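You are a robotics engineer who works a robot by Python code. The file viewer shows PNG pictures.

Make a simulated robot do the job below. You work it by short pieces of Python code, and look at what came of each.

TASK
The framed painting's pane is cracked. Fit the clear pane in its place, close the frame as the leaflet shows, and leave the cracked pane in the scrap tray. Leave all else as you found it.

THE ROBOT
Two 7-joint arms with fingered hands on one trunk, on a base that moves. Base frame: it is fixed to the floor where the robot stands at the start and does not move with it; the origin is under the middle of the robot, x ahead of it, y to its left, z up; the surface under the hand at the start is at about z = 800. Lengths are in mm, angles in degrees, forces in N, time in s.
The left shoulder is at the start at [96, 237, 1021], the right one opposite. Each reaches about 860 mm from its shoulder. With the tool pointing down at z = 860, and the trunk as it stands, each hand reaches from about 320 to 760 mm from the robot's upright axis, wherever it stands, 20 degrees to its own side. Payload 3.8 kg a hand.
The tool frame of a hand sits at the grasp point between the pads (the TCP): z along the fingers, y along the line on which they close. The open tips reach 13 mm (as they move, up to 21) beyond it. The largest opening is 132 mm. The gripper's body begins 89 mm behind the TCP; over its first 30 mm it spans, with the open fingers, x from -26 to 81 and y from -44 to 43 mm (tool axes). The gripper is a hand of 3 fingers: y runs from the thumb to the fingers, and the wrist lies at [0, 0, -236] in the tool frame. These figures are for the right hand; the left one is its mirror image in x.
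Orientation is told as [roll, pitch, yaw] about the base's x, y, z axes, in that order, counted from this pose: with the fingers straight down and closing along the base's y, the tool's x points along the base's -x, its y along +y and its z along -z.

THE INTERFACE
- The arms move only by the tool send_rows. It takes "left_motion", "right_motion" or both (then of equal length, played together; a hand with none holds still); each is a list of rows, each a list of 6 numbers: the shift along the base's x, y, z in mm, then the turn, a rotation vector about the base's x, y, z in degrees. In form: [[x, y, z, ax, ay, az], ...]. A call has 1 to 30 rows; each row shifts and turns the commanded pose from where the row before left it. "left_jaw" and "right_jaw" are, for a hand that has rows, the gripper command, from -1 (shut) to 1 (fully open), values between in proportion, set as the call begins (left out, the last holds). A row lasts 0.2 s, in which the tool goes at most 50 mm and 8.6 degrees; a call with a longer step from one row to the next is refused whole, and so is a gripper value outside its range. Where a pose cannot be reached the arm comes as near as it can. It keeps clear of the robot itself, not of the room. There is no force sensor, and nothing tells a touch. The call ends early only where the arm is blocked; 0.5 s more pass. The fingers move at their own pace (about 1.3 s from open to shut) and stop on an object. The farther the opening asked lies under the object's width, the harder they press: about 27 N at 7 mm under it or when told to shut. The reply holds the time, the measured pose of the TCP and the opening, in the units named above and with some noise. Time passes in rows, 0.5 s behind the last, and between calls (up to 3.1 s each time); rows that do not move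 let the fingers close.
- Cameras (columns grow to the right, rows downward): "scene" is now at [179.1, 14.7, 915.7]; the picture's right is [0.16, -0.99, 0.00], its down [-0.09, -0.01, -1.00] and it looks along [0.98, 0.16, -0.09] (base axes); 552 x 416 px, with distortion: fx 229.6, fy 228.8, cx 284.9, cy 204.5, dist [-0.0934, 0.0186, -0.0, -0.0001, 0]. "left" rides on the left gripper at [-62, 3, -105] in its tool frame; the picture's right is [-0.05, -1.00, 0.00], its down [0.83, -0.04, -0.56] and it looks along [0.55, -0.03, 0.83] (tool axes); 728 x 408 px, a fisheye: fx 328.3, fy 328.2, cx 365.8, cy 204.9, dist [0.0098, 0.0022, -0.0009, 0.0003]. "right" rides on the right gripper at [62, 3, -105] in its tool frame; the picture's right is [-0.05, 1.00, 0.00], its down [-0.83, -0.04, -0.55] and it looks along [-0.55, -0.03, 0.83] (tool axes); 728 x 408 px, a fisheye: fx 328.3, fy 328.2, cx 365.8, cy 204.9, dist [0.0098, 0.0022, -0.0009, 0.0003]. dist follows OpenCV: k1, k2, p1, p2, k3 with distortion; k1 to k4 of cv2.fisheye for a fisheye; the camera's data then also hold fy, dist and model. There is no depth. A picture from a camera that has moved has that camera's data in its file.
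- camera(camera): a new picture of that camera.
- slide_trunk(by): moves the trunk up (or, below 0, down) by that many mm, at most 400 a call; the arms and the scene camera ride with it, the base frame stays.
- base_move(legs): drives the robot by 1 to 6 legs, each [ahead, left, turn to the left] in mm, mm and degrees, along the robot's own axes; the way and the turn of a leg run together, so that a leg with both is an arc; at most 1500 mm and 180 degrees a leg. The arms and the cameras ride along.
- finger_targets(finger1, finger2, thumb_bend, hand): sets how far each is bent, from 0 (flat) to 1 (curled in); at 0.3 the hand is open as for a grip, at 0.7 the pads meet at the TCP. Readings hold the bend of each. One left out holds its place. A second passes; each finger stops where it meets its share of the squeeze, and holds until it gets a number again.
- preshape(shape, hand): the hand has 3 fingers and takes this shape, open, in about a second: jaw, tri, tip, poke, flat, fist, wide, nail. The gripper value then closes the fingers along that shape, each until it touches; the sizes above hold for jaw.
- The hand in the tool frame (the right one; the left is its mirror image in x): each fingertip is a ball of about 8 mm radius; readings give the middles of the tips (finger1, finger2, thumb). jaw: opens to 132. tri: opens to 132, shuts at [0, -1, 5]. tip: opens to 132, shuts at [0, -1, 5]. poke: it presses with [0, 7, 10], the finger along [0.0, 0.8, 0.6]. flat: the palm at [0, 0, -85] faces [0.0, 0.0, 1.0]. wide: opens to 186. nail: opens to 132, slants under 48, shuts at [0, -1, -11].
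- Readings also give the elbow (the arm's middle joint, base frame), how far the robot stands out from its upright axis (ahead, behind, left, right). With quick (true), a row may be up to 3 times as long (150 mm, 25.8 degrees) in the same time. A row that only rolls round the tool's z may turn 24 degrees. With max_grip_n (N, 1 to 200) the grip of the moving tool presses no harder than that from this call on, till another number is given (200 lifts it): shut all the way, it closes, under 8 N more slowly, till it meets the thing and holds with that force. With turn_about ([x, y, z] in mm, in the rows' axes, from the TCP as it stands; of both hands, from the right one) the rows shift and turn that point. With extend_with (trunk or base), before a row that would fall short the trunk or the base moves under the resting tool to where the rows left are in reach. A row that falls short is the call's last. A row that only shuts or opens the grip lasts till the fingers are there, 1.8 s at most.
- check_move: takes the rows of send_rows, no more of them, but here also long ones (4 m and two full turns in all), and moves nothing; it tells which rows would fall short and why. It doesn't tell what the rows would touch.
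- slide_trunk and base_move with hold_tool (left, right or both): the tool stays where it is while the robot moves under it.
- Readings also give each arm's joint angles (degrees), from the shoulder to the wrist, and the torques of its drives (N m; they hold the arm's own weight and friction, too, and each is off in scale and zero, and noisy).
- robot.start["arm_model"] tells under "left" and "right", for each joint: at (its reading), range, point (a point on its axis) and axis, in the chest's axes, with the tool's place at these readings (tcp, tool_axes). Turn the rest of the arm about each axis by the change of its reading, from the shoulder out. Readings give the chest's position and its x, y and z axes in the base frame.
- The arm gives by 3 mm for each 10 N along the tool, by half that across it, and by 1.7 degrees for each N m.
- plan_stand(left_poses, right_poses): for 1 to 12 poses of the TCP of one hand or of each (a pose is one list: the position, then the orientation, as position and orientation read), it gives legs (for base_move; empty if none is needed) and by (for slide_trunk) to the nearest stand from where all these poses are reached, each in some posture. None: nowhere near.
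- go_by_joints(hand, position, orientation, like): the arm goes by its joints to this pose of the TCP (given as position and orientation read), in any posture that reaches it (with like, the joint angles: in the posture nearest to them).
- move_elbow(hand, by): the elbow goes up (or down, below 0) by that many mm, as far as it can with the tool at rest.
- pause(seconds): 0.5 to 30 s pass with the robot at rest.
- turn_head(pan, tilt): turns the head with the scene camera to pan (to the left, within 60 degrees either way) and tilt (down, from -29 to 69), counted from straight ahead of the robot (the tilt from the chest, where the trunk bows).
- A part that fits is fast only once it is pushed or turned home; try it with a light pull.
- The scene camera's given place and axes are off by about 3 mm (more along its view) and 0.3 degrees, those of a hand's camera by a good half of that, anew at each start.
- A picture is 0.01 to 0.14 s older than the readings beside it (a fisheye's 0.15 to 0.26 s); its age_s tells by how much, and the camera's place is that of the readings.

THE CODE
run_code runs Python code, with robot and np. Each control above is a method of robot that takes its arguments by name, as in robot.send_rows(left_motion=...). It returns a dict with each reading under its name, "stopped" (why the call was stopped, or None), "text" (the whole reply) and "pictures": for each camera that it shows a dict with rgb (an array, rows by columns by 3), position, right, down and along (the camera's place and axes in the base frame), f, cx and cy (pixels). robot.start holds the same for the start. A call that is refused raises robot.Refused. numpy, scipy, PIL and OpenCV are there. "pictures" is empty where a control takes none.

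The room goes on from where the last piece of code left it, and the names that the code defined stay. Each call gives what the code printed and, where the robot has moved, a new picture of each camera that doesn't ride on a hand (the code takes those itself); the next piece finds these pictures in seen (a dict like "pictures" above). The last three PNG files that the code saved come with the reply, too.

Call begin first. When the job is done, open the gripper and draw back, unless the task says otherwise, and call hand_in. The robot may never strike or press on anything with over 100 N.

Request:
begin()

```text
The code runs in /workdir/runs/start0.
t: 0.0
left_position: [324.7, 295.6, 1004.5]
left_orientation: [0.0, 0.0, 0.1]
left_width: 132.0
left_shape: jaw
left_bend: [0.3, 0.3, 0.3]
left_fingertips: [[-12.5, 73.2, 4.7], [12.3, 74.4, 5.0], [0.6, -74.6, 3.8]]
left_joint angles: [91.6, 98.1, -13.8, 128.7, -51.6, 115.2, -21.4]
left_joint torques: [5.85, 6.46, 3.94, -2.88, -0.02, 0.06, 0.02]
left_elbow: [205.9, 528.8, 1096.4]
right_position: [369.9, -36.6, 1060.2]
right_orientation: [0.0, 0.0, 0.0]
right_width: 132.0
right_shape: jaw
right_bend: [0.3, 0.3, 0.3]
right_fingertips: [[11.9, 75.4, 5.1], [-11.7, 73.5, 4.4], [-0.7, -75.0, 4.3]]
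right_joint angles: [136.0, 46.7, -49.6, 104.9, 119.9, -115.2, 10.0]
right_joint torques: [13.13, 2.85, 4.91, -3.55, 0.08, 0.11, 0.06]
right_elbow: [389.9, -300.1, 1155.1]
trunk travel left (down, up): [-325.0, 157.0]
robot x, y, heading: [0.2, 0.6, -0.0]
stands out: [459.0, 283.0, 600.0, 366.0]
chest position: [51.3, -1.1, 1026.0]
chest axes: [[0.8578, 0.0, -0.514], [0.0, 1.0, 0.0], [0.514, 0.0, 0.8578]]
head pan, tilt: [9.2, 5.0]
at 0 s; pictures: scene
```

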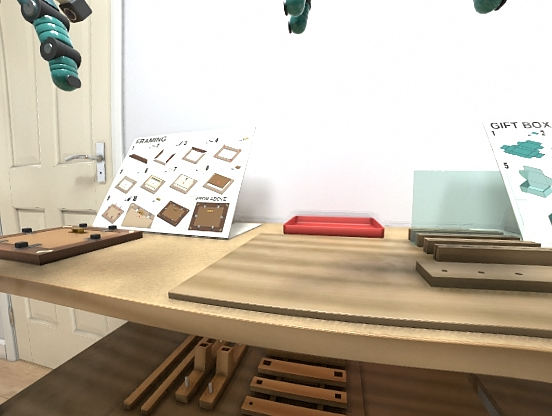

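```python
from PIL import Image
import cv2, json
print(robot.start.keys())
print(robot.start['text'] if 'text' in robot.start else '')
print(robot.start['arm_model'])
def save(p,name,scale=1):
    im=Image.fromarray(p['rgb'])
    if scale!=1: im=im.resize((int(im.width*scale),int(im.height*scale)),Image.LANCZOS)
    im.save(name)
for c in ['left','right','scene']:
    r=robot.camera(camera=c)
    p=r['pictures'][c]
    print({k:v for k,v in p.items() if k!='rgb'})
    save(p,c+'.png',2)
```

```text
dict_keys(['stopped', 'text', 't', 'left_position', 'left_orientation', 'left_width', 'left_shape', 'left_bend', 'left_fingertips', 'left_joint angles', 'left_joint torques', 'left_elbow', 'right_position', 'right_orientation', 'right_width', 'right_shape', 'right_bend', 'right_fingertips', 'right_joint angles', 'right_joint torques', 'right_elbow', 'trunk travel left (down, up)', 'robot x, y, heading', 'stands out', 'chest position', 'chest axes', 'head pan, tilt', 'pictures', 'arm_model'])
t: 0.0
left_position: [324.7, 295.6, 1004.5]
left_orientation: [0.0, 0.0, 0.1]
left_width: 132.0
left_shape: jaw
left_bend: [0.3, 0.3, 0.3]
left_fingertips: [[-12.5, 73.2, 4.7], [12.3, 74.4, 5.0], [0.6, -74.6, 3.8]]
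left_joint angles: [91.6, 98.1, -13.8, 128.7, -51.6, 115.2, -21.4]
left_joint torques: [5.85, 6.46, 3.94, -2.88, -0.02, 0.06, 0.02]
left_elbow: [205.9, 528.8, 1096.4]
right_position: [369.9, -36.6, 1060.2]
right_orientation: [0.0, 0.0, 0.0]
right_width: 132.0
right_shape: jaw
right_bend: [0.3, 0.3, 0.3]
right_fingertips: [[11.9, 75.4, 5.1], [-11.7, 73.5, 4.4], [-0.7, -75.0, 4.3]]
right_joint angles: [136.0, 46.7, -49.6, 104.9, 119.9, -115.2, 10.0]
right_joint torques: [13.13, 2.85, 4.91, -3.55, 0.08, 0.11, 0.06]
right_elbow: [389.9, -300.1, 1155.1]
trunk travel left (down, up): [-325.0, 157.0]
robot x, y, heading: [0.2, 0.6, -0.0]
stands out: [459.0, 283.0, 600.0, 366.0]
chest position: [51.3, -1.1, 1026.0]
chest axes: [[0.8578, 0.0, -0.514], [0.0, 1.0, 0.0], [0.514, 0.0, 0.8578]]
head pan, tilt: [9.2, 5.0]
{'left': {'at': [91.6, 98.11, -13.84, 128.71, -51.57, 115.16, -21.37], 'range': [[-66.0, 170.0], [-23.0, 147.0], [-147.0, 147.0], [2.0, 144.0], [-164.0, 164.0], [-115.0, 115.0], [-172.0, 172.0]], 'point': [[20.0, 173.9, 0.0], [40.4, 236.7, 20.0], [55.6, 327.8, 48.7], [97.4, 530.8, 142.8], [111.1, 466.3, 217.6], [124.1, 295.8, 325.7], [152.4, 295.8, 278.6]], 'axis': [[0.0, -0.9553, -0.2955], [-0.0279, -0.2954, 0.955], [-0.1577, -0.9421, -0.296], [0.9651, -0.0836, -0.2482], [-0.0645, 0.8427, -0.5346], [0.7987, 0.3648, 0.4786], [-0.5141, 0.0003, 0.8578]], 'slides': [False, False, False, False, False, False, False], 'tcp': [245.6, 295.7, 123.0], 'tool_axes': [[-0.8578, -0.0004, -0.5141], [-0.0002, 1.0, -0.0004], [0.5141, -0.0003, -0.8578]]}, 'right': {'at': [135.96, 46.68, -49.64, 104.86, 119.88, -115.17, 10.02], 'range': [[-66.0, 170.0], [-23.0, 147.0], [-147.0, 147.0], [2.0, 144.0], [-164.0, 164.0], [-115.0, 115.0], [-172.0, 172.0]], 'point': [[20.0, -173.9, 0.0], [34.2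, -232.6, 33.5], [92.7, -260.2, 105.4], [223.2, -299.5, 287.6], [205.4, -216.4, 339.7], [133.9, -36.0, 397.3], [162.2, -36.0, 350.1]], 'axis': [[0.0, -0.9553, 0.2955], [0.7188, -0.2054, -0.6642], [0.6051, -0.2854, 0.7432], [-0.7694, -0.4496, 0.4538], [-0.353, 0.8913, 0.2846], [0.8449, 0.1731, 0.5061], [0.5138, 0.0003, -0.8579]], 'slides': [False, False, False, False, False, False, False], 'tcp': [255.3, -35.9, 194.5], 'tool_axes': [[-0.8579, 0.0009, -0.5138], [0.0006, 1.0, 0.0007], [0.5138, 0.0003, -0.8579]]}}
{'position': array([ 386. ,  298.9, 1109.2]), 'right': array([ 0.0504, -0.9987,  0.0011]), 'down': array([-0.8307, -0.0413,  0.5551]), 'along': array([-0.5544, -0.0289, -0.8317]), 'f': 328.3, 'cx': 365.8, 'cy': 204.9, 'fy': 328.2, 'dist': array([ 0.0098,  0.0022, -0.0009,  0.0003]), 'model': 'fisheye', 'age_s': 0.188}
{'position': array([ 307.1,  -33.2, 1166. ]), 'right': array([5.310e-02, 9.986e-01, 2.000e-04]), 'down': array([ 0.8307, -0.0443,  0.5549]), 'along': array([ 0.5542, -0.0294, -0.8319]), 'f': 328.3, 'cx': 365.8, 'cy': 204.9, 'fy': 328.2, 'dist': array([ 0.0098,  0.0022, -0.0009,  0.0003]), 'model': 'fisheye', 'age_s': 0.197}
{'position': array([179.1,  14.7, 915.7]), 'right': array([ 0.1602, -0.9871,  0.    ]), 'down': array([-0.0857, -0.0139, -0.9962]), 'along': array([ 0.9834,  0.1596, -0.0868]), 'f': 229.6, 'cx': 284.9, 'cy': 204.5, 'fy': 228.8, 'dist': array([-0.0934,  0.0186, -0.    , -0.0001,  0.    ]), 'model': 'radial', 'age_s': 0.14}
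at 0 s; pictures: left.png, right.png, scene.png
```

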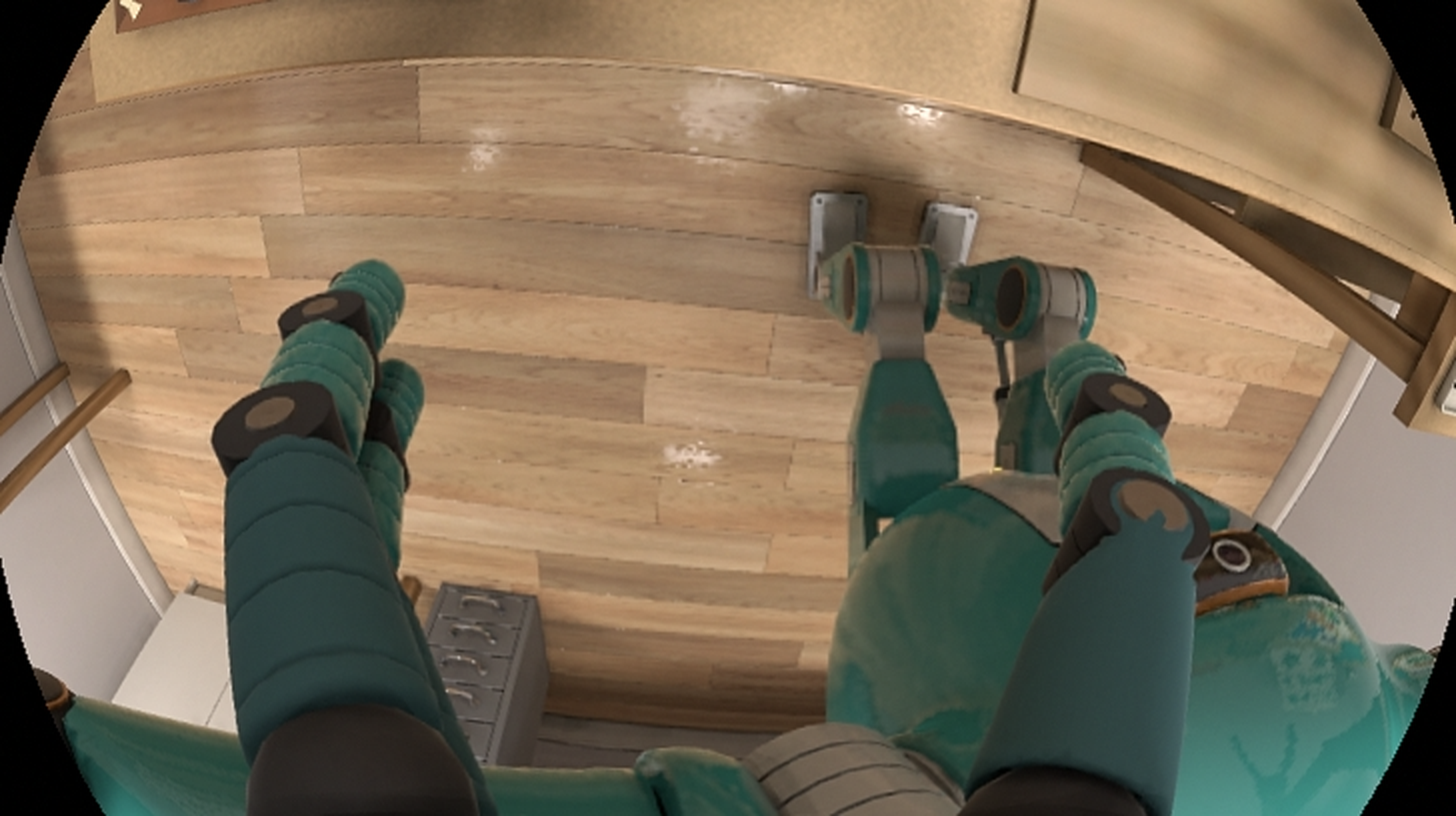

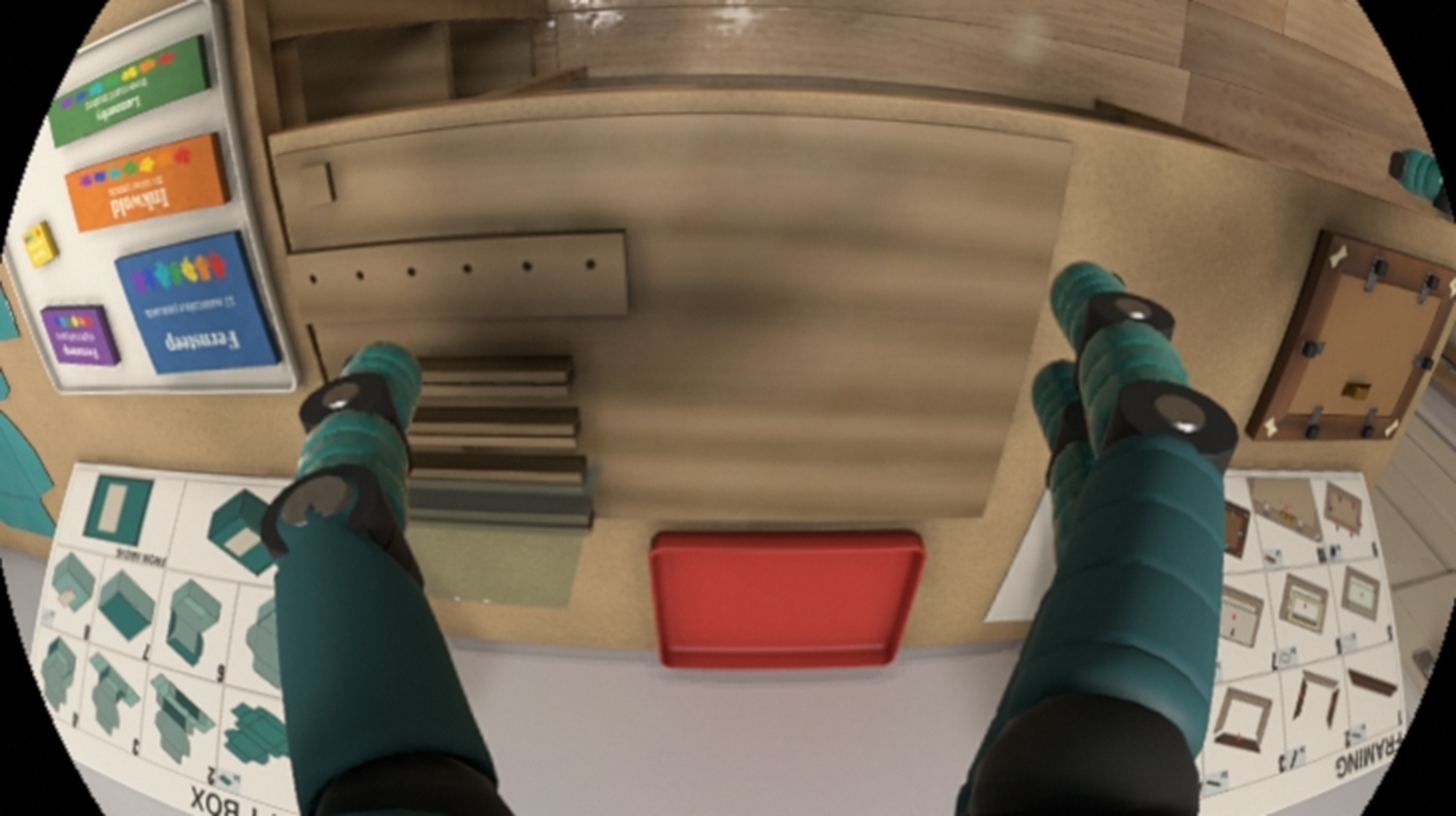

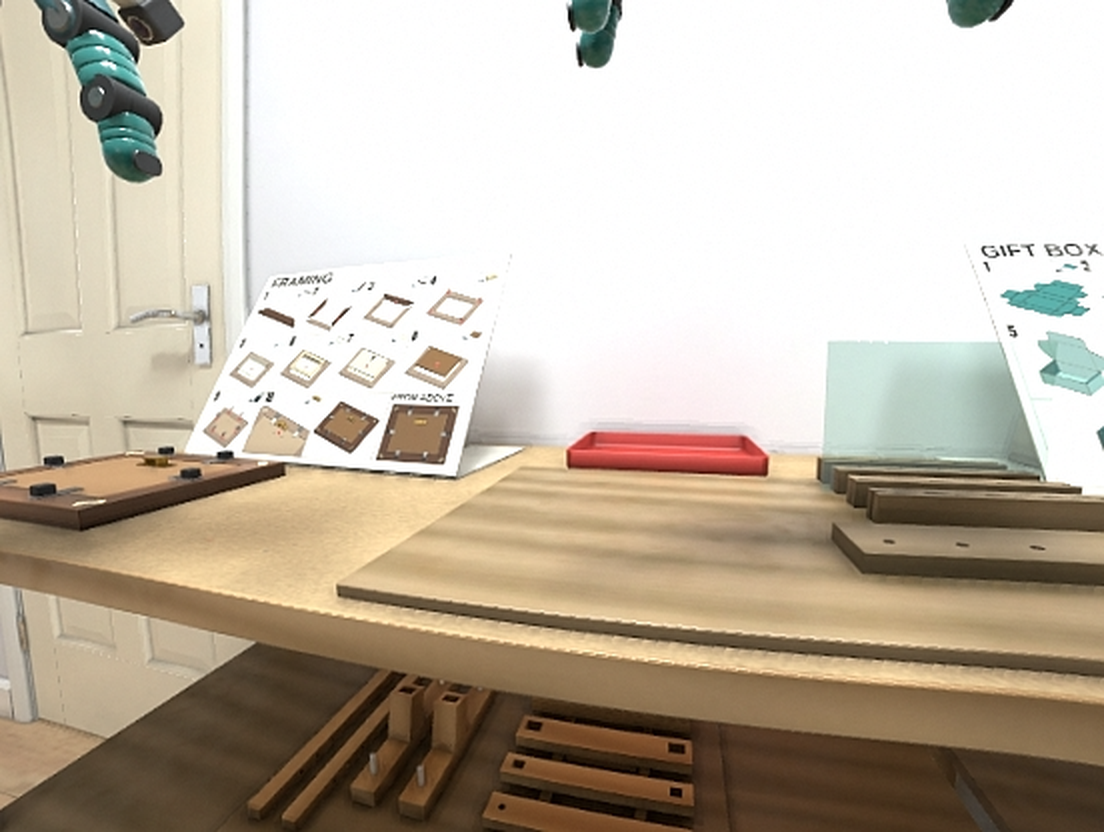

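```python
from scipy.spatial.transform import Rotation as Rot
def Kof(p): return np.array([[p['f'],0,p['cx']],[0,p.get('fy',p['f']),p['cy']],[0,0,1.]])
def Rc(p):
    R=np.array([p['right'],p['down'],p['along']],float).T
    U,_,V=np.linalg.svd(R); return U@V
def rays(p,uv):
    uv=np.array(uv,float).reshape(-1,1,2)
    if p['model']=='fisheye':
        xy=(uv.reshape(-1,2)-[p['cx'],p['cy']])/[p['f'],p['fy']]
        td=np.linalg.norm(xy,axis=1); th=td.copy(); k=p['dist']
        for i in range(20):
            th=td/(1+k[0]*th**2+k[1]*th**4+k[2]*th**6+k[3]*th**8)
        d=np.c_[xy/np.maximum(td,1e-9)[:,None]*np.sin(th)[:,None],np.cos(th)]
    else:
        n=cv2.undistortPointsIter(uv,Kof(p),np.array(p['dist'],float),None,None,(3,50,1e-9)).reshape(-1,2)
        d=np.c_[n,np.ones(len(n))]; d/=np.linalg.norm(d,axis=1)[:,None]
    return d@Rc(p).T
def hit(p,uv,z):
    d=rays(p,uv); o=np.array(p['position'],float)
    return o+d*((z-o[2])/d[:,2])[:,None]
def proj(p,P):
    P=np.array(P,float).reshape(-1,3)
    c=(P-p['position'])@Rc(p); k=p['dist']
    if p['model']=='fisheye':
        r=np.hypot(c[:,0],c[:,1]); th=np.arctan2(r,c[:,2])
        td=th*(1+k[0]*th**2+k[1]*th**4+k[2]*th**6+k[3]*th**8)
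        xy=c[:,:2]/np.maximum(r,1e-9)[:,None]*td[:,None]
    else:
        x=c[:,0]/c[:,2];y=c[:,1]/c[:,2];r2=x*x+y*y
        s=1+k[0]*r2+k[1]*r2**2+k[4]*r2**3
        xy=np.c_[x*s+2*k[2]*x*y+k[3]*(r2+2*x*x),y*s+k[2]*(r2+2*y*y)+2*k[3]*x*y]
        xy[c[:,2]<=0]=-99
    return xy*[p['f'],p['fy']]+[p['cx'],p['cy']]
def tri(obs):
    A=np.zeros((3,3));b=np.zeros(3)
    for p,uv in obs:
        d=rays(p,uv)[0];M=np.eye(3)-np.outer(d,d);A+=M;b+=M@np.array(p['position'])
    X=np.linalg.solve(A,b)
    return X,[np.round(proj(p,X)[0]-uv,1) for p,uv in obs]
def ortho(p,x0,x1,y0,y1,z,s=3,grid=20,name=None):
    # image: up=+x, left=+y
    W=int((y1-y0)*s);H=int((x1-x0)*s)
    Y,X=np.meshgrid(y1-(np.arange(W)+.5)/s,x1-(np.arange(H)+.5)/s)
    uv=proj(p,np.c_[X.ravel(),Y.ravel(),np.full(X.size,z)]).astype(np.float32)
    im=cv2.remap(p['rgb'],uv[:,0].reshape(H,W),uv[:,1].reshape(H,W),cv2.INTER_CUBIC)
    im=np.ascontiguousarray(im)
    if grid:
        for x in np.arange(np.ceil(x0/grid)*grid,x1,grid):
            v=int((x1-x)*s); cv2.line(im,(0,v),(8,v),(0,255,255),1); cv2.putText(im,str(int(x)),(10,v+4),0,0.4,(0,255,255),1)
            for y in np.arange(np.ceil(y0/grid)*grid,y1,grid):
                cv2.circle(im,(int((y1-y)*s),v),1,(0,255,255),-1)
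        for y in np.arange(np.ceil(y0/grid)*grid,y1,grid):
            u=int((y1-y)*s); cv2.line(im,(u,0),(u,8),(0,255,255),1); cv2.putText(im,str(int(y)),(u-12,20),0,0.4,(0,255,255),1)
    if name: Image.fromarray(im).save(name)
    return im
def crop(p,u0,v0,u1,v1,s,name):
    Image.fromarray(p['rgb'][v0:v1,u0:u1]).resize((int((u1-u0)*s),int((v1-v0)*s)),Image.BICUBIC).save(name)
def cam(c):
    global last
    r=robot.camera(camera=c); return r['pictures'][c]
def show(r,keys=('t','stopped','left_position','left_orientation','left_width','right_position','right_orientation','right_width','robot x, y, heading')):
    print({k:r.get(k) for k in keys})
p0R=cam('right');p0S=cam('scene')
r=robot.slide_trunk(by=157); print(r['text'])
r=robot.turn_head(pan=35,tilt=25); show(r)
p=cam('scene');save(p,'scene.png',2);print(p['position'],p['along'])
```

```text
t: 2.5
left_position: [326.5, 296.1, 1158.8]
left_orientation: [-0.2, 0.2, -0.1]
left_width: 132.0
left_shape: jaw
left_bend: [0.3, 0.3, 0.3]
left_fingertips: [[-12.5, 73.2, 4.7], [12.3, 74.4, 5.0], [0.6, -74.6, 3.8]]
left_joint angles: [78.6, 83.9, -30.9, 118.7, -63.5, 115.3, -28.1]
left_joint torques: [9.05, 5.94, 5.14, -1.7, 0.05, 0.11, 0.07]
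left_elbow: [178.6, 517.3, 1255.7]
right_position: [373.2, -36.0, 1214.2]
right_orientation: [-0.1, 0.1, 0.0]
right_width: 132.0
right_shape: jaw
right_bend: [0.3, 0.3, 0.3]
right_fingertips: [[11.9, 75.4, 5.1], [-11.7, 73.5, 4.4], [-0.7, -75.0, 4.3]]
right_joint angles: [110.4, 40.0, -50.7, 93.1, 111.4, -115.4, -4.4]
right_joint torques: [14.42, 4.71, 5.38, -2.49, 0.13, 0.01, 0.12]
right_elbow: [323.0, -296.8, 1317.5]
trunk travel left (down, up): [-482.0, 0.0]
robot x, y, heading: [0.4, 0.6, -0.0]
stands out: [421.0, 280.0, 588.0, 367.0]
chest position: [-14.9, 0.5, 1182.2]
chest axes: [[0.9915, -0.0001, -0.1305], [0.0001, 1.0, -0.0001], [0.1305, 0.0001, 0.9915]]
head pan, tilt: [9.2, 5.0]
{'t': 3.8, 'stopped': None, 'left_position': [324.2, 296.0, 1159.8], 'left_orientation': [0.0, 0.0, 0.0], 'left_width': 132.0, 'right_position': [369.9, -36.6, 1217.2], 'right_orientation': [-0.1, -0.1, -0.1], 'right_width': 132.0, 'robot x, y, heading': [0.2, 0.6, -0.0]}
[ 183.7   52.7 1074.4] [ 0.7432  0.5184 -0.4229]
at 4 s; pictures: scene, scene.png
```

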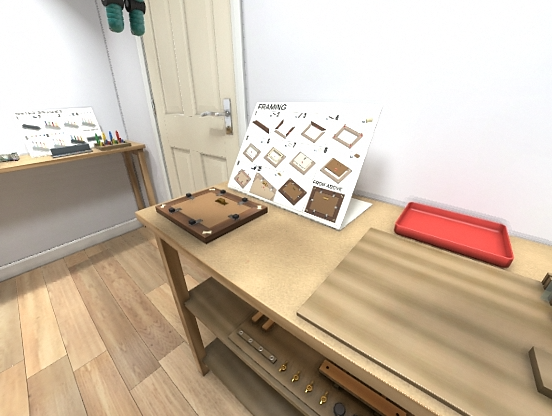

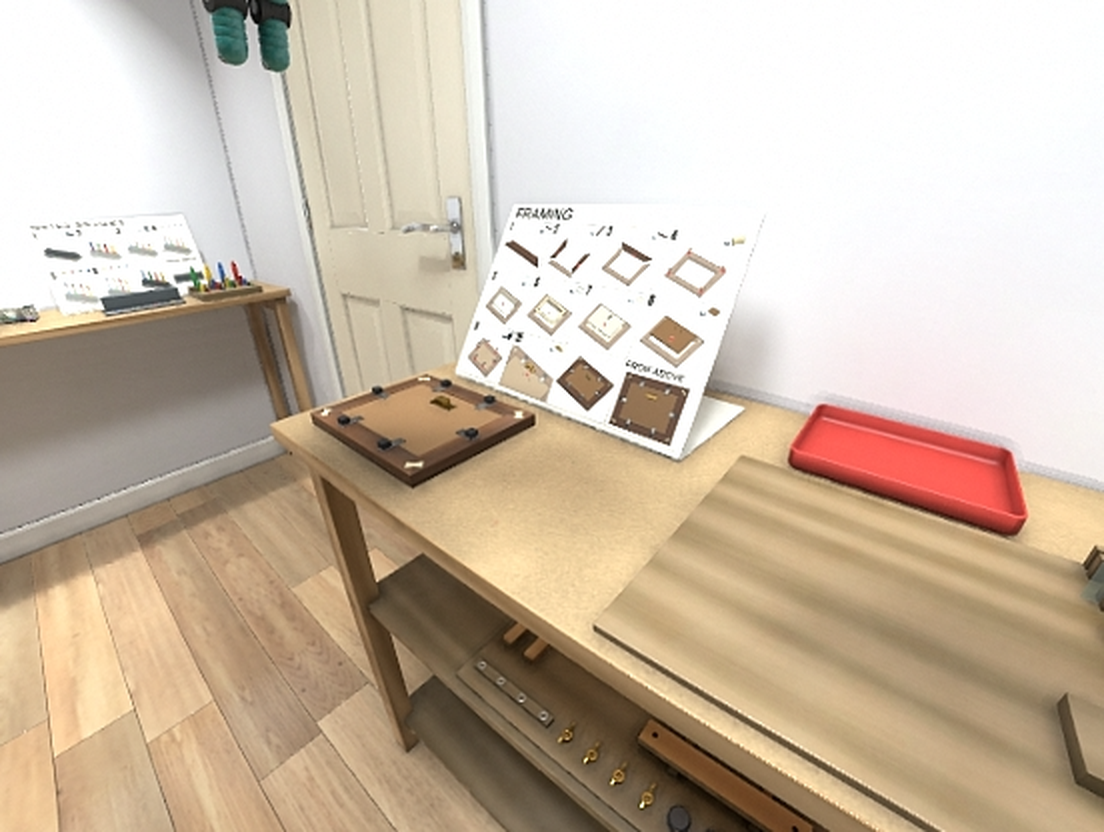

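```python
p1S=p
p1R=cam('right')
ortho(p1R,250,950,-700,900,800,s=1,grid=100,name='o1.png')
ortho(p1S,250,950,-200,900,800,s=1,grid=100,name='o2.png')
r=robot.turn_head(pan=-30,tilt=25); p2S=cam('scene'); save(p2S,'scene.png',2)
```

```text
at 6 s; pictures: scene, o1.png, o2.png, scene.png
```

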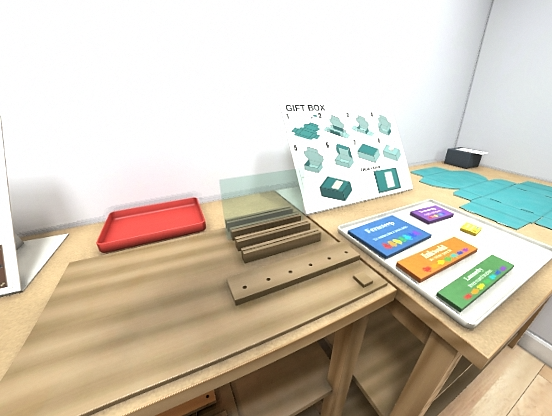

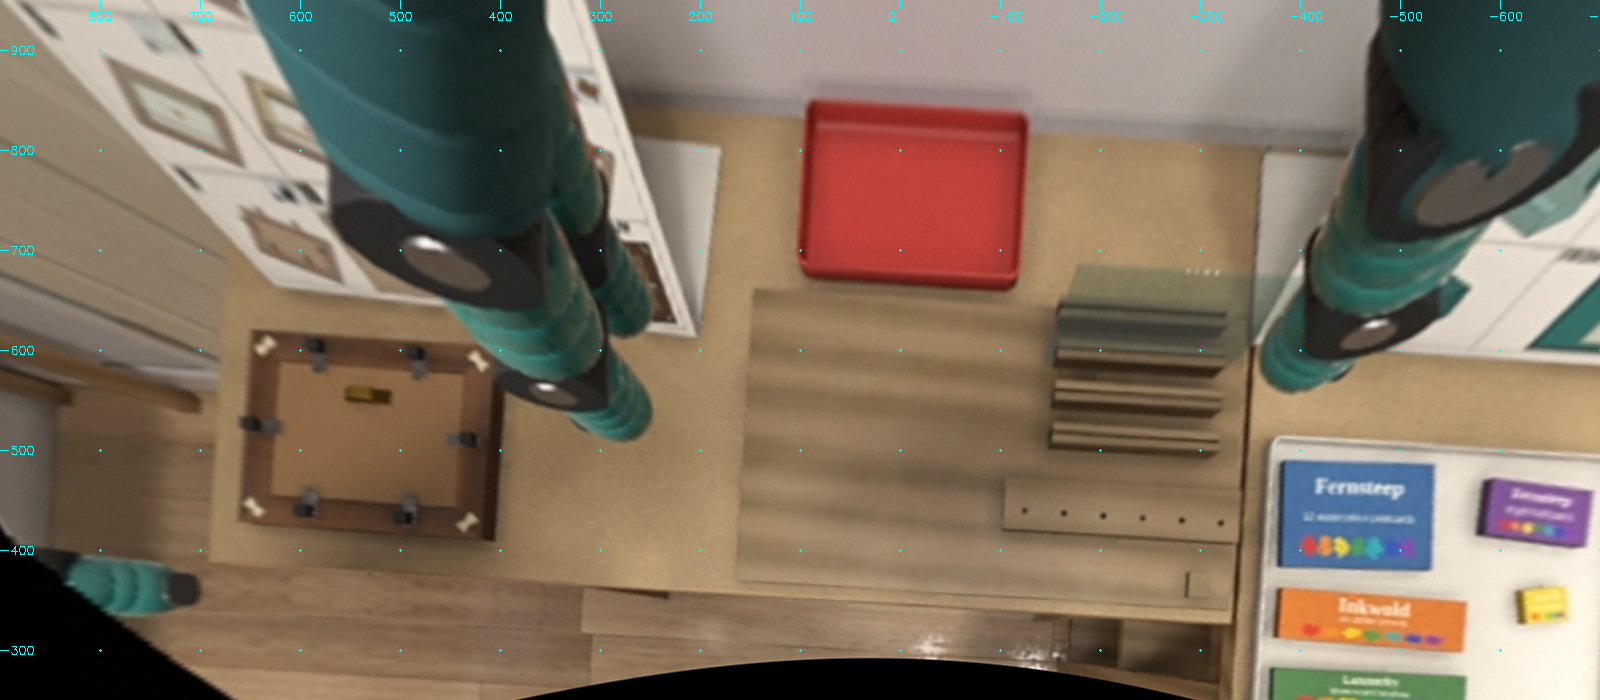

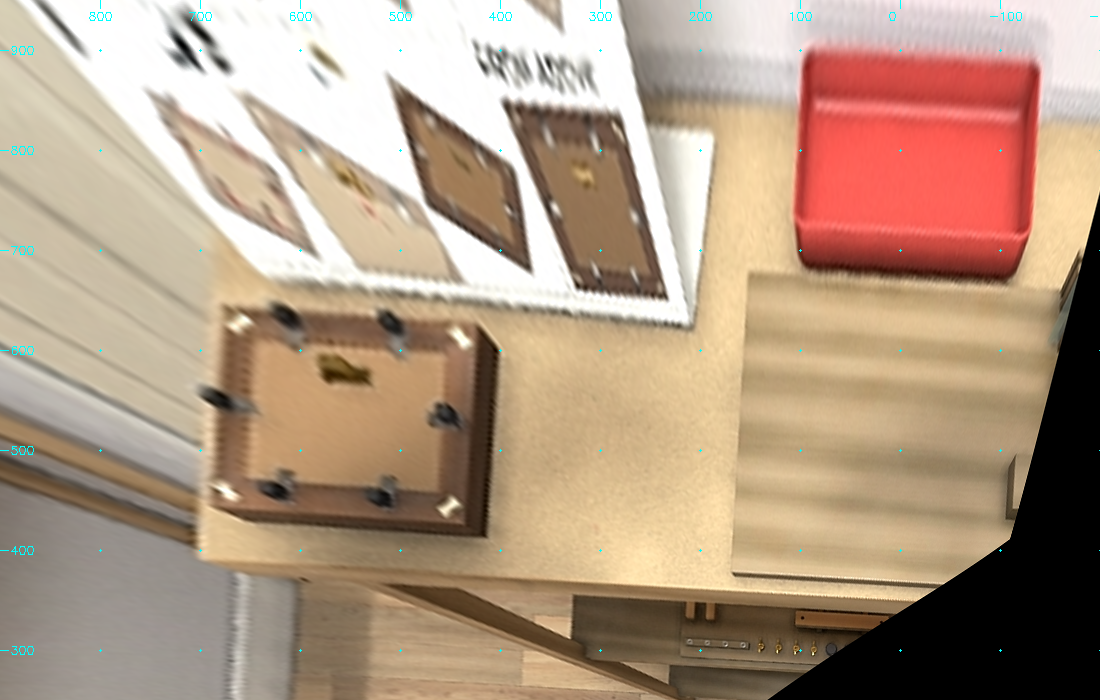

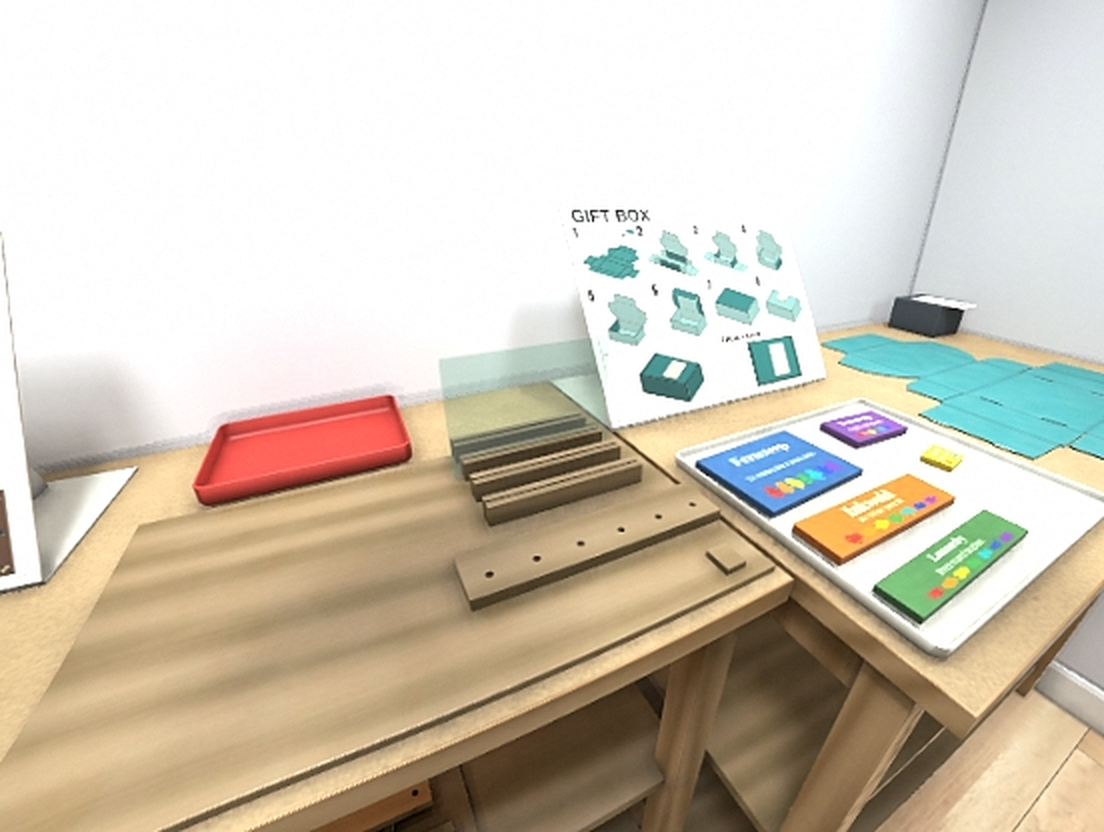

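```python
r=robot.base_move(legs=[[20,430,-3.5]]); show(r)
r=robot.turn_head(pan=0,tilt=20); p3S=cam('scene'); save(p3S,'scene.png',2)
p3R=cam('right'); save(p3R,'right.png',2)
print(r['text'])
```

```text
{'t': 9.7, 'stopped': None, 'left_position': [372.6, 706.2, 1161.2], 'left_orientation': [-0.3, 0.0, -3.2], 'left_width': 132.0, 'right_position': [398.1, 370.2, 1217.8], 'right_orientation': [-0.1, -0.2, -3.2], 'right_width': 132.0, 'robot x, y, heading': [28.9, 428.8, -3.5]}
t: 11.1
left_position: [371.7, 705.0, 1160.7]
left_orientation: [-0.2, 0.0, -3.2]
left_width: 132.0
left_shape: jaw
left_bend: [0.3, 0.3, 0.3]
left_fingertips: [[-12.5, 73.2, 4.7], [12.3, 74.4, 5.0], [0.6, -74.6, 3.8]]
left_joint angles: [78.8, 84.0, -30.8, 118.8, -63.4, 115.3, -28.0]
left_joint torques: [8.65, 5.4, 5.11, -2.12, -0.02, 0.07, 0.01]
left_elbow: [236.6, 931.6, 1259.0]
right_position: [399.3, 370.6, 1217.7]
right_orientation: [-0.1, -0.2, -3.2]
right_width: 132.0
right_shape: jaw
right_bend: [0.3, 0.3, 0.3]
right_fingertips: [[11.9, 75.4, 5.1], [-11.7, 73.5, 4.4], [-0.7, -75.0, 4.3]]
right_joint angles: [110.5, 40.1, -50.6, 93.2, 111.4, -115.4, -4.2]
right_joint torques: [14.48, 4.26, 5.04, -2.68, 0.05, 0.04, 0.11]
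right_elbow: [336.7, 112.2, 1315.2]
trunk travel left (down, up): [-480.0, 1.0]
robot x, y, heading: [28.9, 428.6, -3.5]
stands out: [419.0, 280.0, 588.0, 367.0]
chest position: [14.3, 429.0, 1182.0]
chest axes: [[0.9902, -0.0535, -0.1286], [0.0539, 0.9985, 0.0], [0.1284, -0.0069, 0.9917]]
head pan, tilt: [-0.1, 20.0]
at 11 s; pictures: scene, scene.png, right.png
```

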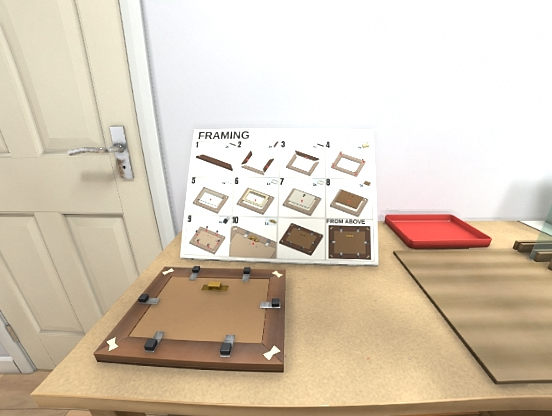

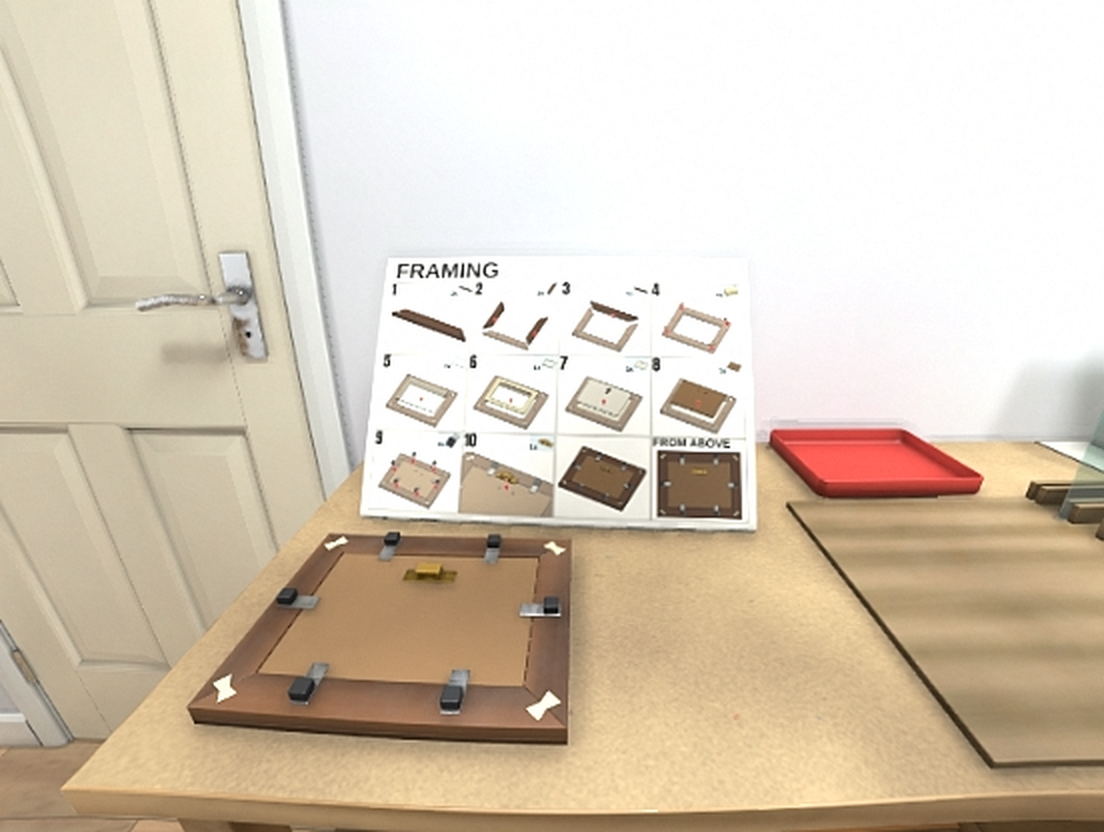

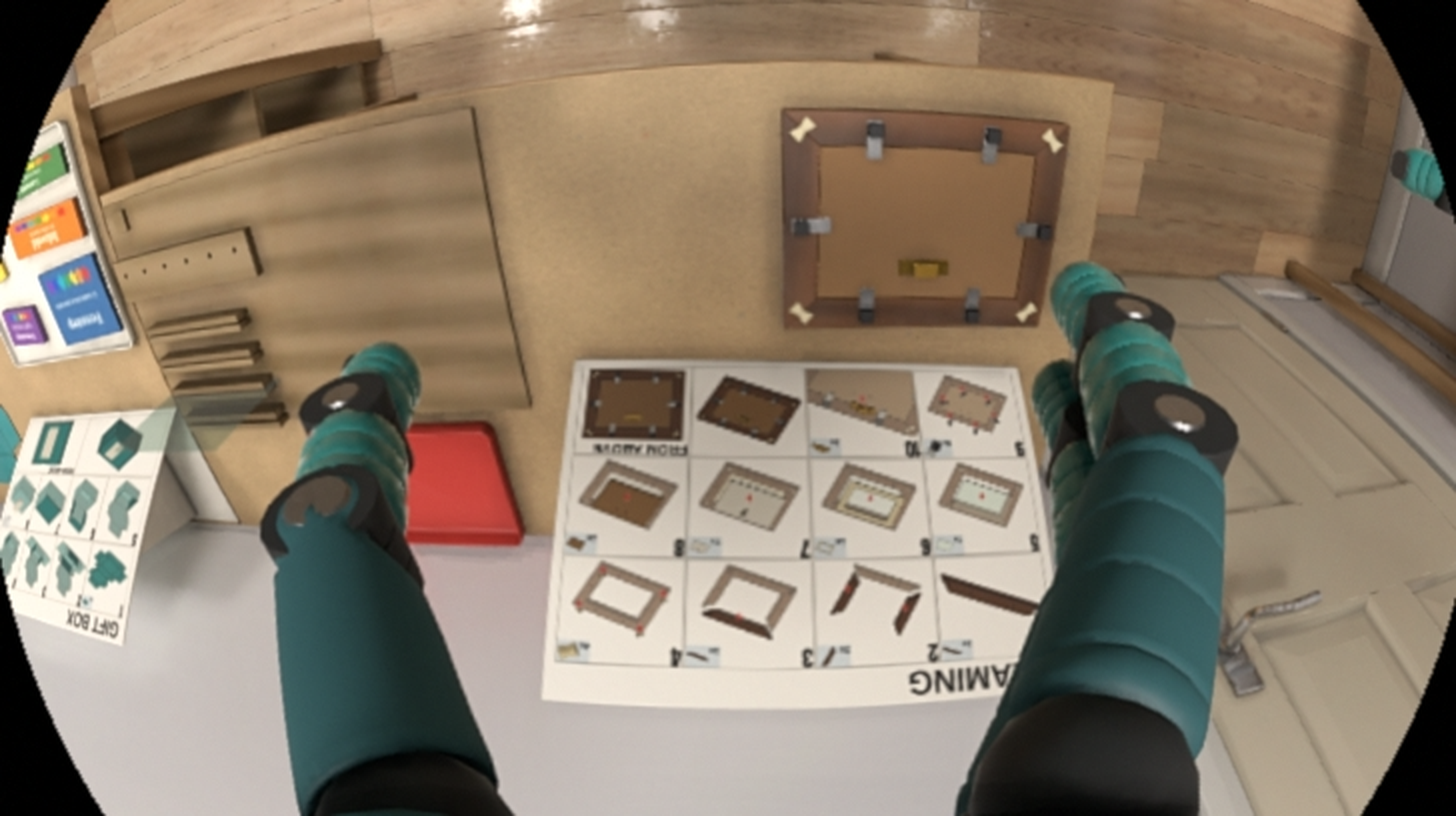

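```python
R0=np.diag([-1.,1,-1])
def Rt(o): return Rot.from_euler('xyz',o,degrees=True).as_matrix()@R0
def eul(R): return Rot.from_matrix(R@R0.T).as_euler('xyz',degrees=True)
S={}
def upd(r):
    global S
    S=r; return r
def state():
    return upd(robot.camera(camera='scene'))
def pose(h): return np.array(S[h+'_position'],float),Rt(S[h+'_orientation'])
def mkrows(P0,Ra,P1,Rb,step=40,rstep=8):
    d=np.array(P1,float)-P0; rv=Rot.from_matrix(Rb@Ra.T).as_rotvec(degrees=True)
    n=max(1,int(np.ceil(max(np.linalg.norm(d)/step,np.linalg.norm(rv)/rstep))))
    return [list(map(float,np.r_[d/n,rv/n]))]*n
def send(h,rows,jaw=None,**kw):
    r=None
    for i in range(0,len(rows),30):
        a={h+'_motion':[list(map(float,x)) for x in rows[i:i+30]]}
        if jaw is not None: a[h+'_jaw']=float(jaw)
        r=upd(robot.send_rows(**a,**kw))
        if r['stopped']: print('STOPPED',r['stopped']); break
    return r
def st(h):
    print(h,S['t'],S[h+'_position'],S[h+'_orientation'],'w',S[h+'_width'],'q',S[h+'_joint angles'],'elb',S[h+'_elbow'])
def goto(h,P,o=None,step=40,rstep=8,jaw=None,quiet=False,**kw):
    P0,Ra=pose(h)
    Rb=Ra if o is None else (Rt(o) if np.ndim(o)==1 else o)
    r=send(h,mkrows(P0,Ra,P,Rb,step,rstep),jaw,**kw)
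    if not quiet: st(h)
    return r
def check(h,P,o=None):
    P0,Ra=pose(h)
    Rb=Ra if o is None else (Rt(o) if np.ndim(o)==1 else o)
    rows=mkrows(P0,Ra,P,Rb,40,8)[:30]
    r=robot.check_move(**{h+'_motion':rows}); print(r['text'])
upd(r)
for nm,a,b in [('leaf TL',(388,257),None),('leaf TR',(748,257),(543,699)),('leaf BR',(756,528),(575,361)),('leaf BL',(360,517),(1018,368)),
   ('key near right',(543,706),(803,129)),('key near left',(225,688),(1052,140)),('key far right',(554,548),(801,314)),('key far left',(336,543),(1026,313)),('board far left',(787,503),(530,407)),('table corner',(62,790),(1113,84))]:
    if b: print(nm,tri([(p3S,np.array(a)/2-.25),(p3R,np.array(b)/2-.25)]))
```

```text
leaf TR (array([ 747.32768746,  190.02995467, 1071.58071755]), [array([-0., -0.]), array([-0., -0.])])
leaf BR (array([608.53349576, 205.36348538, 812.59379598]), [array([0.7, 0.1]), array([0.7, 0.2])])
leaf BL (array([663.22074013, 621.08427641, 804.41486981]), [array([0.5, 0. ]), array([ 0.5, -0.1])])
key near right (array([424.69231497, 421.81696192, 818.51635436]), [array([0.4, 0.1]), array([0.4, 0. ])])
key near left (array([438.46187646, 626.24147832, 820.26529176]), [array([ 1. , -0.1]), array([ 0.6, -0.2])])
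key far right (array([581.13056648, 410.5578893 , 819.60173899]), [array([0.8, 0.1]), array([0.8, 0. ])])
key far left (array([596.27278652, 616.29379351, 818.93328552]), [array([1.1, 0. ]), array([ 1. , -0.2])])
board far left (array([653.32844875, 148.45965101, 811.81825296]), [array([0.7, 0.1]), array([0.8, 0.2])])
table corner (array([390.60403094, 694.30664908, 800.35136952]), [array([ 2.2, -0.8]), array([ 0.7, -0.5])])
at 11 s; pictures: none, as the robot has not moved
```

```python
check('right',[600,420,985],[0,-29,-5])
```

```text
every row is in reach
right fingertips at the last pose, as now bent (base frame): [[598.0, 495.0, 974.0], [619.0, 494.0, 986.0], [595.0, 346.0, 981.0]]
at 11 s; pictures: scene
```

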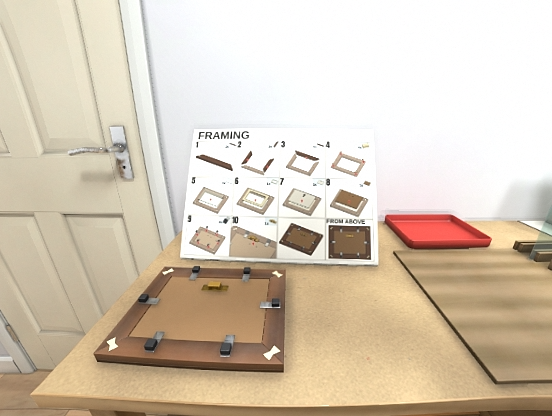

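```python
goto('right',[600,420,985],[0,-29,-5],step=45)
def snap(h,wait=True):
    if wait: upd(robot.pause(seconds=0.5))
    r=robot.camera(camera=h); upd(r); return r['pictures'][h]
def saver(p,name,s=2):
    im=Image.fromarray(p['rgb'][::-1,::-1].copy()); im.resize((int(im.width*s),int(im.height*s)),Image.LANCZOS).save(name)
pa=snap('right'); saver(pa,'right.png',2.5)
```

```text
right 12.9 [599.3, 421.8, 985.0] [-0.1, -29.2, -4.8] w 132.0 q [99.8, 28.3, -81.3, 83.8, 67.0, -77.5, -8.0] elb [366.3, 159.9, 1226.6]
at 13 s; pictures: scene, right.png
```

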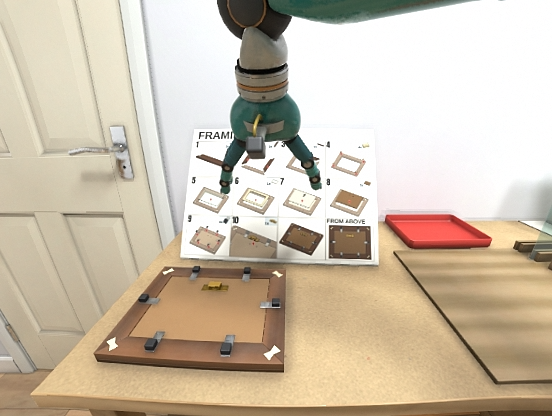

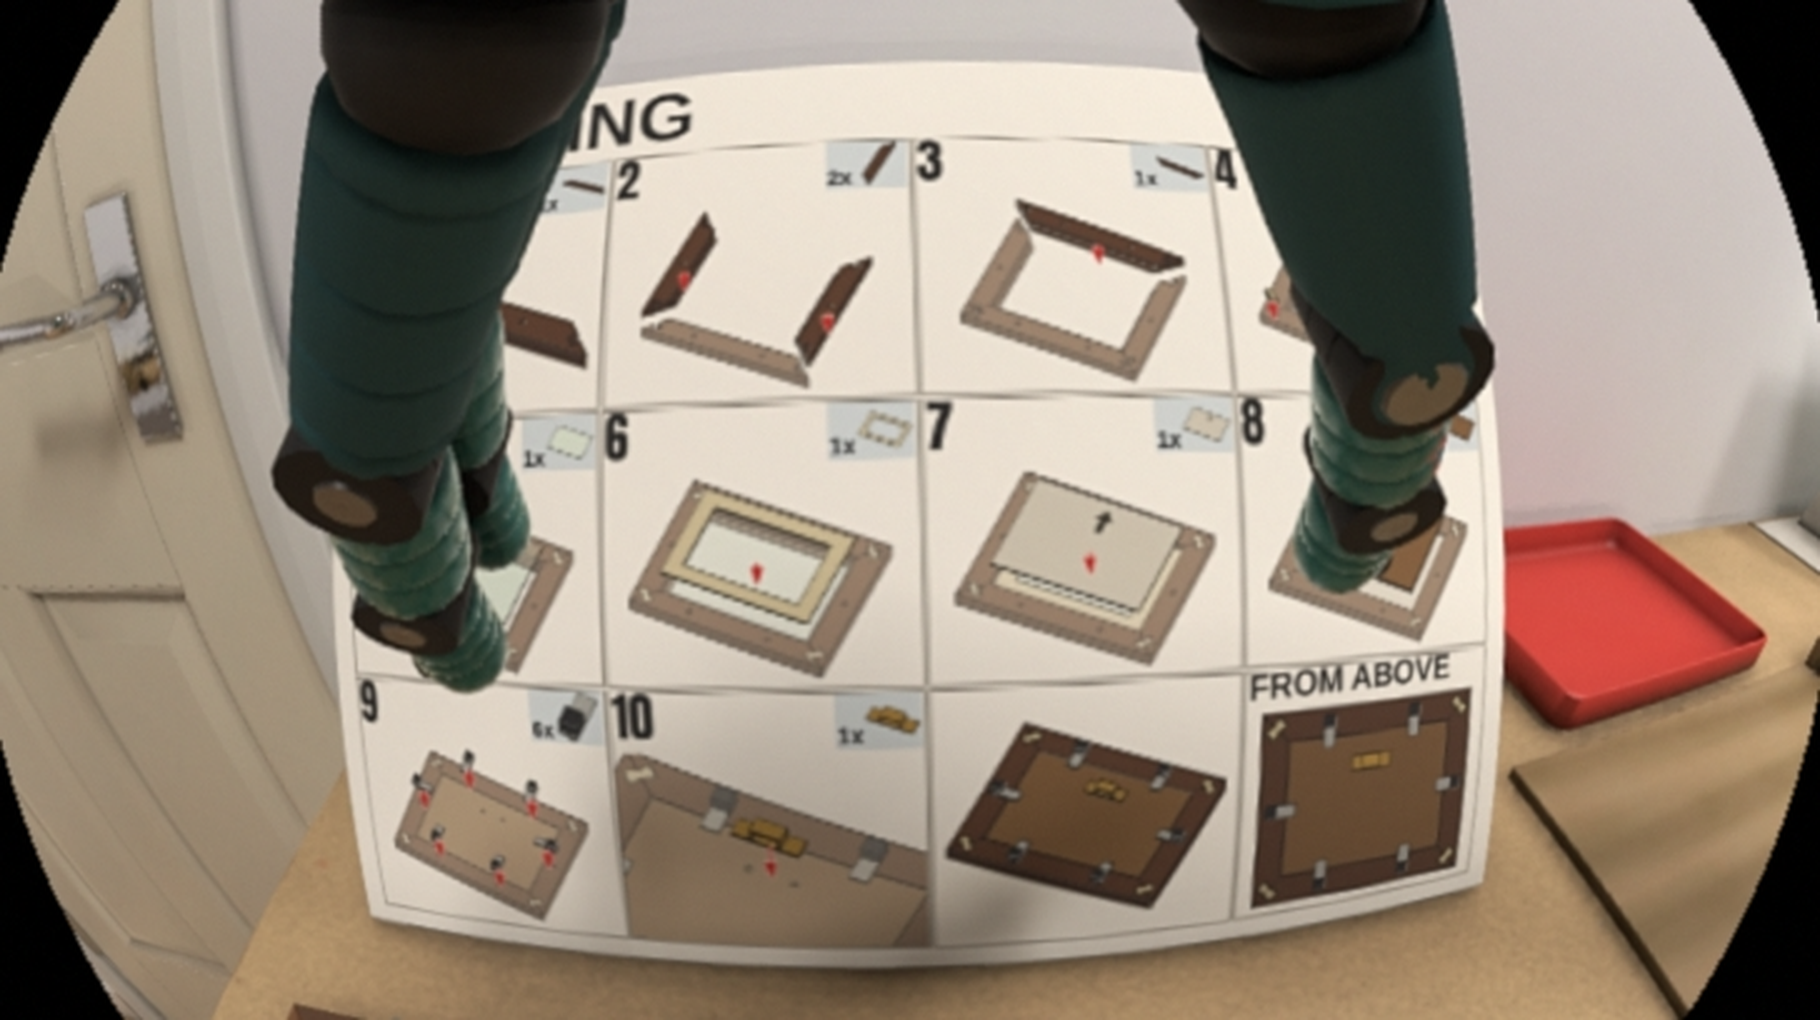

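```python
goto('right',[625,540,900],[0,-20,-5],step=45)
pb=snap('right'); saver(pb,'a.png',2.5)
goto('right',[605,295,905],[0,-20,-5],step=45)
pc=snap('right'); saver(pc,'b.png',2.5)
```

```text
Traceback (most recent call last):
  File "code8", line 2, in <module>
    goto('right',[625,540,900],[0,-20,-5],step=45)
    ~~~~^^^^^^^^^^^^^^^^^^^^^^^^^^^^^^^^^^^^^^^^^^
  File "code5", line 27, in goto
    P0,Ra=pose(h)
          ~~~~^^^
  File "code5", line 11, in pose
    def pose(h): return np.array(S[h+'_position'],float),Rt(S[h+'_orientation'])
                                 ~^^^^^^^^^^^^^^^
KeyError: 'right_position'
at 13 s; pictures: none, as the robot has not moved
```

```python
def upd(r):
    global S
    if 'right_position' in r: S=r
    return r
def state(): return upd(robot.pause(seconds=0.5))
state()
goto('right',[625,540,900],[0,-20,-5],step=45)
pb=snap('right'); saver(pb,'a.png',2.5)
goto('right',[605,295,905],[0,-20,-5],step=45)
pc=snap('right'); saver(pc,'b.png',2.5)
```

```text
right 15.4 [625.8, 539.5, 899.6] [0.1, -19.8, -5.1] w 132.0 q [98.6, -8.9, -77.4, 22.9, 73.8, -71.0, -33.6] elb [323.2, 350.9, 1158.6]
right 17.9 [603.2, 296.1, 907.2] [-0.3, -20.2, -5.0] w 132.0 q [88.1, 41.6, -80.7, 85.2, 70.3, -71.6, -21.7] elb [345.6, 70.3, 1183.0]
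at 18 s; pictures: scene, a.png, b.png
```

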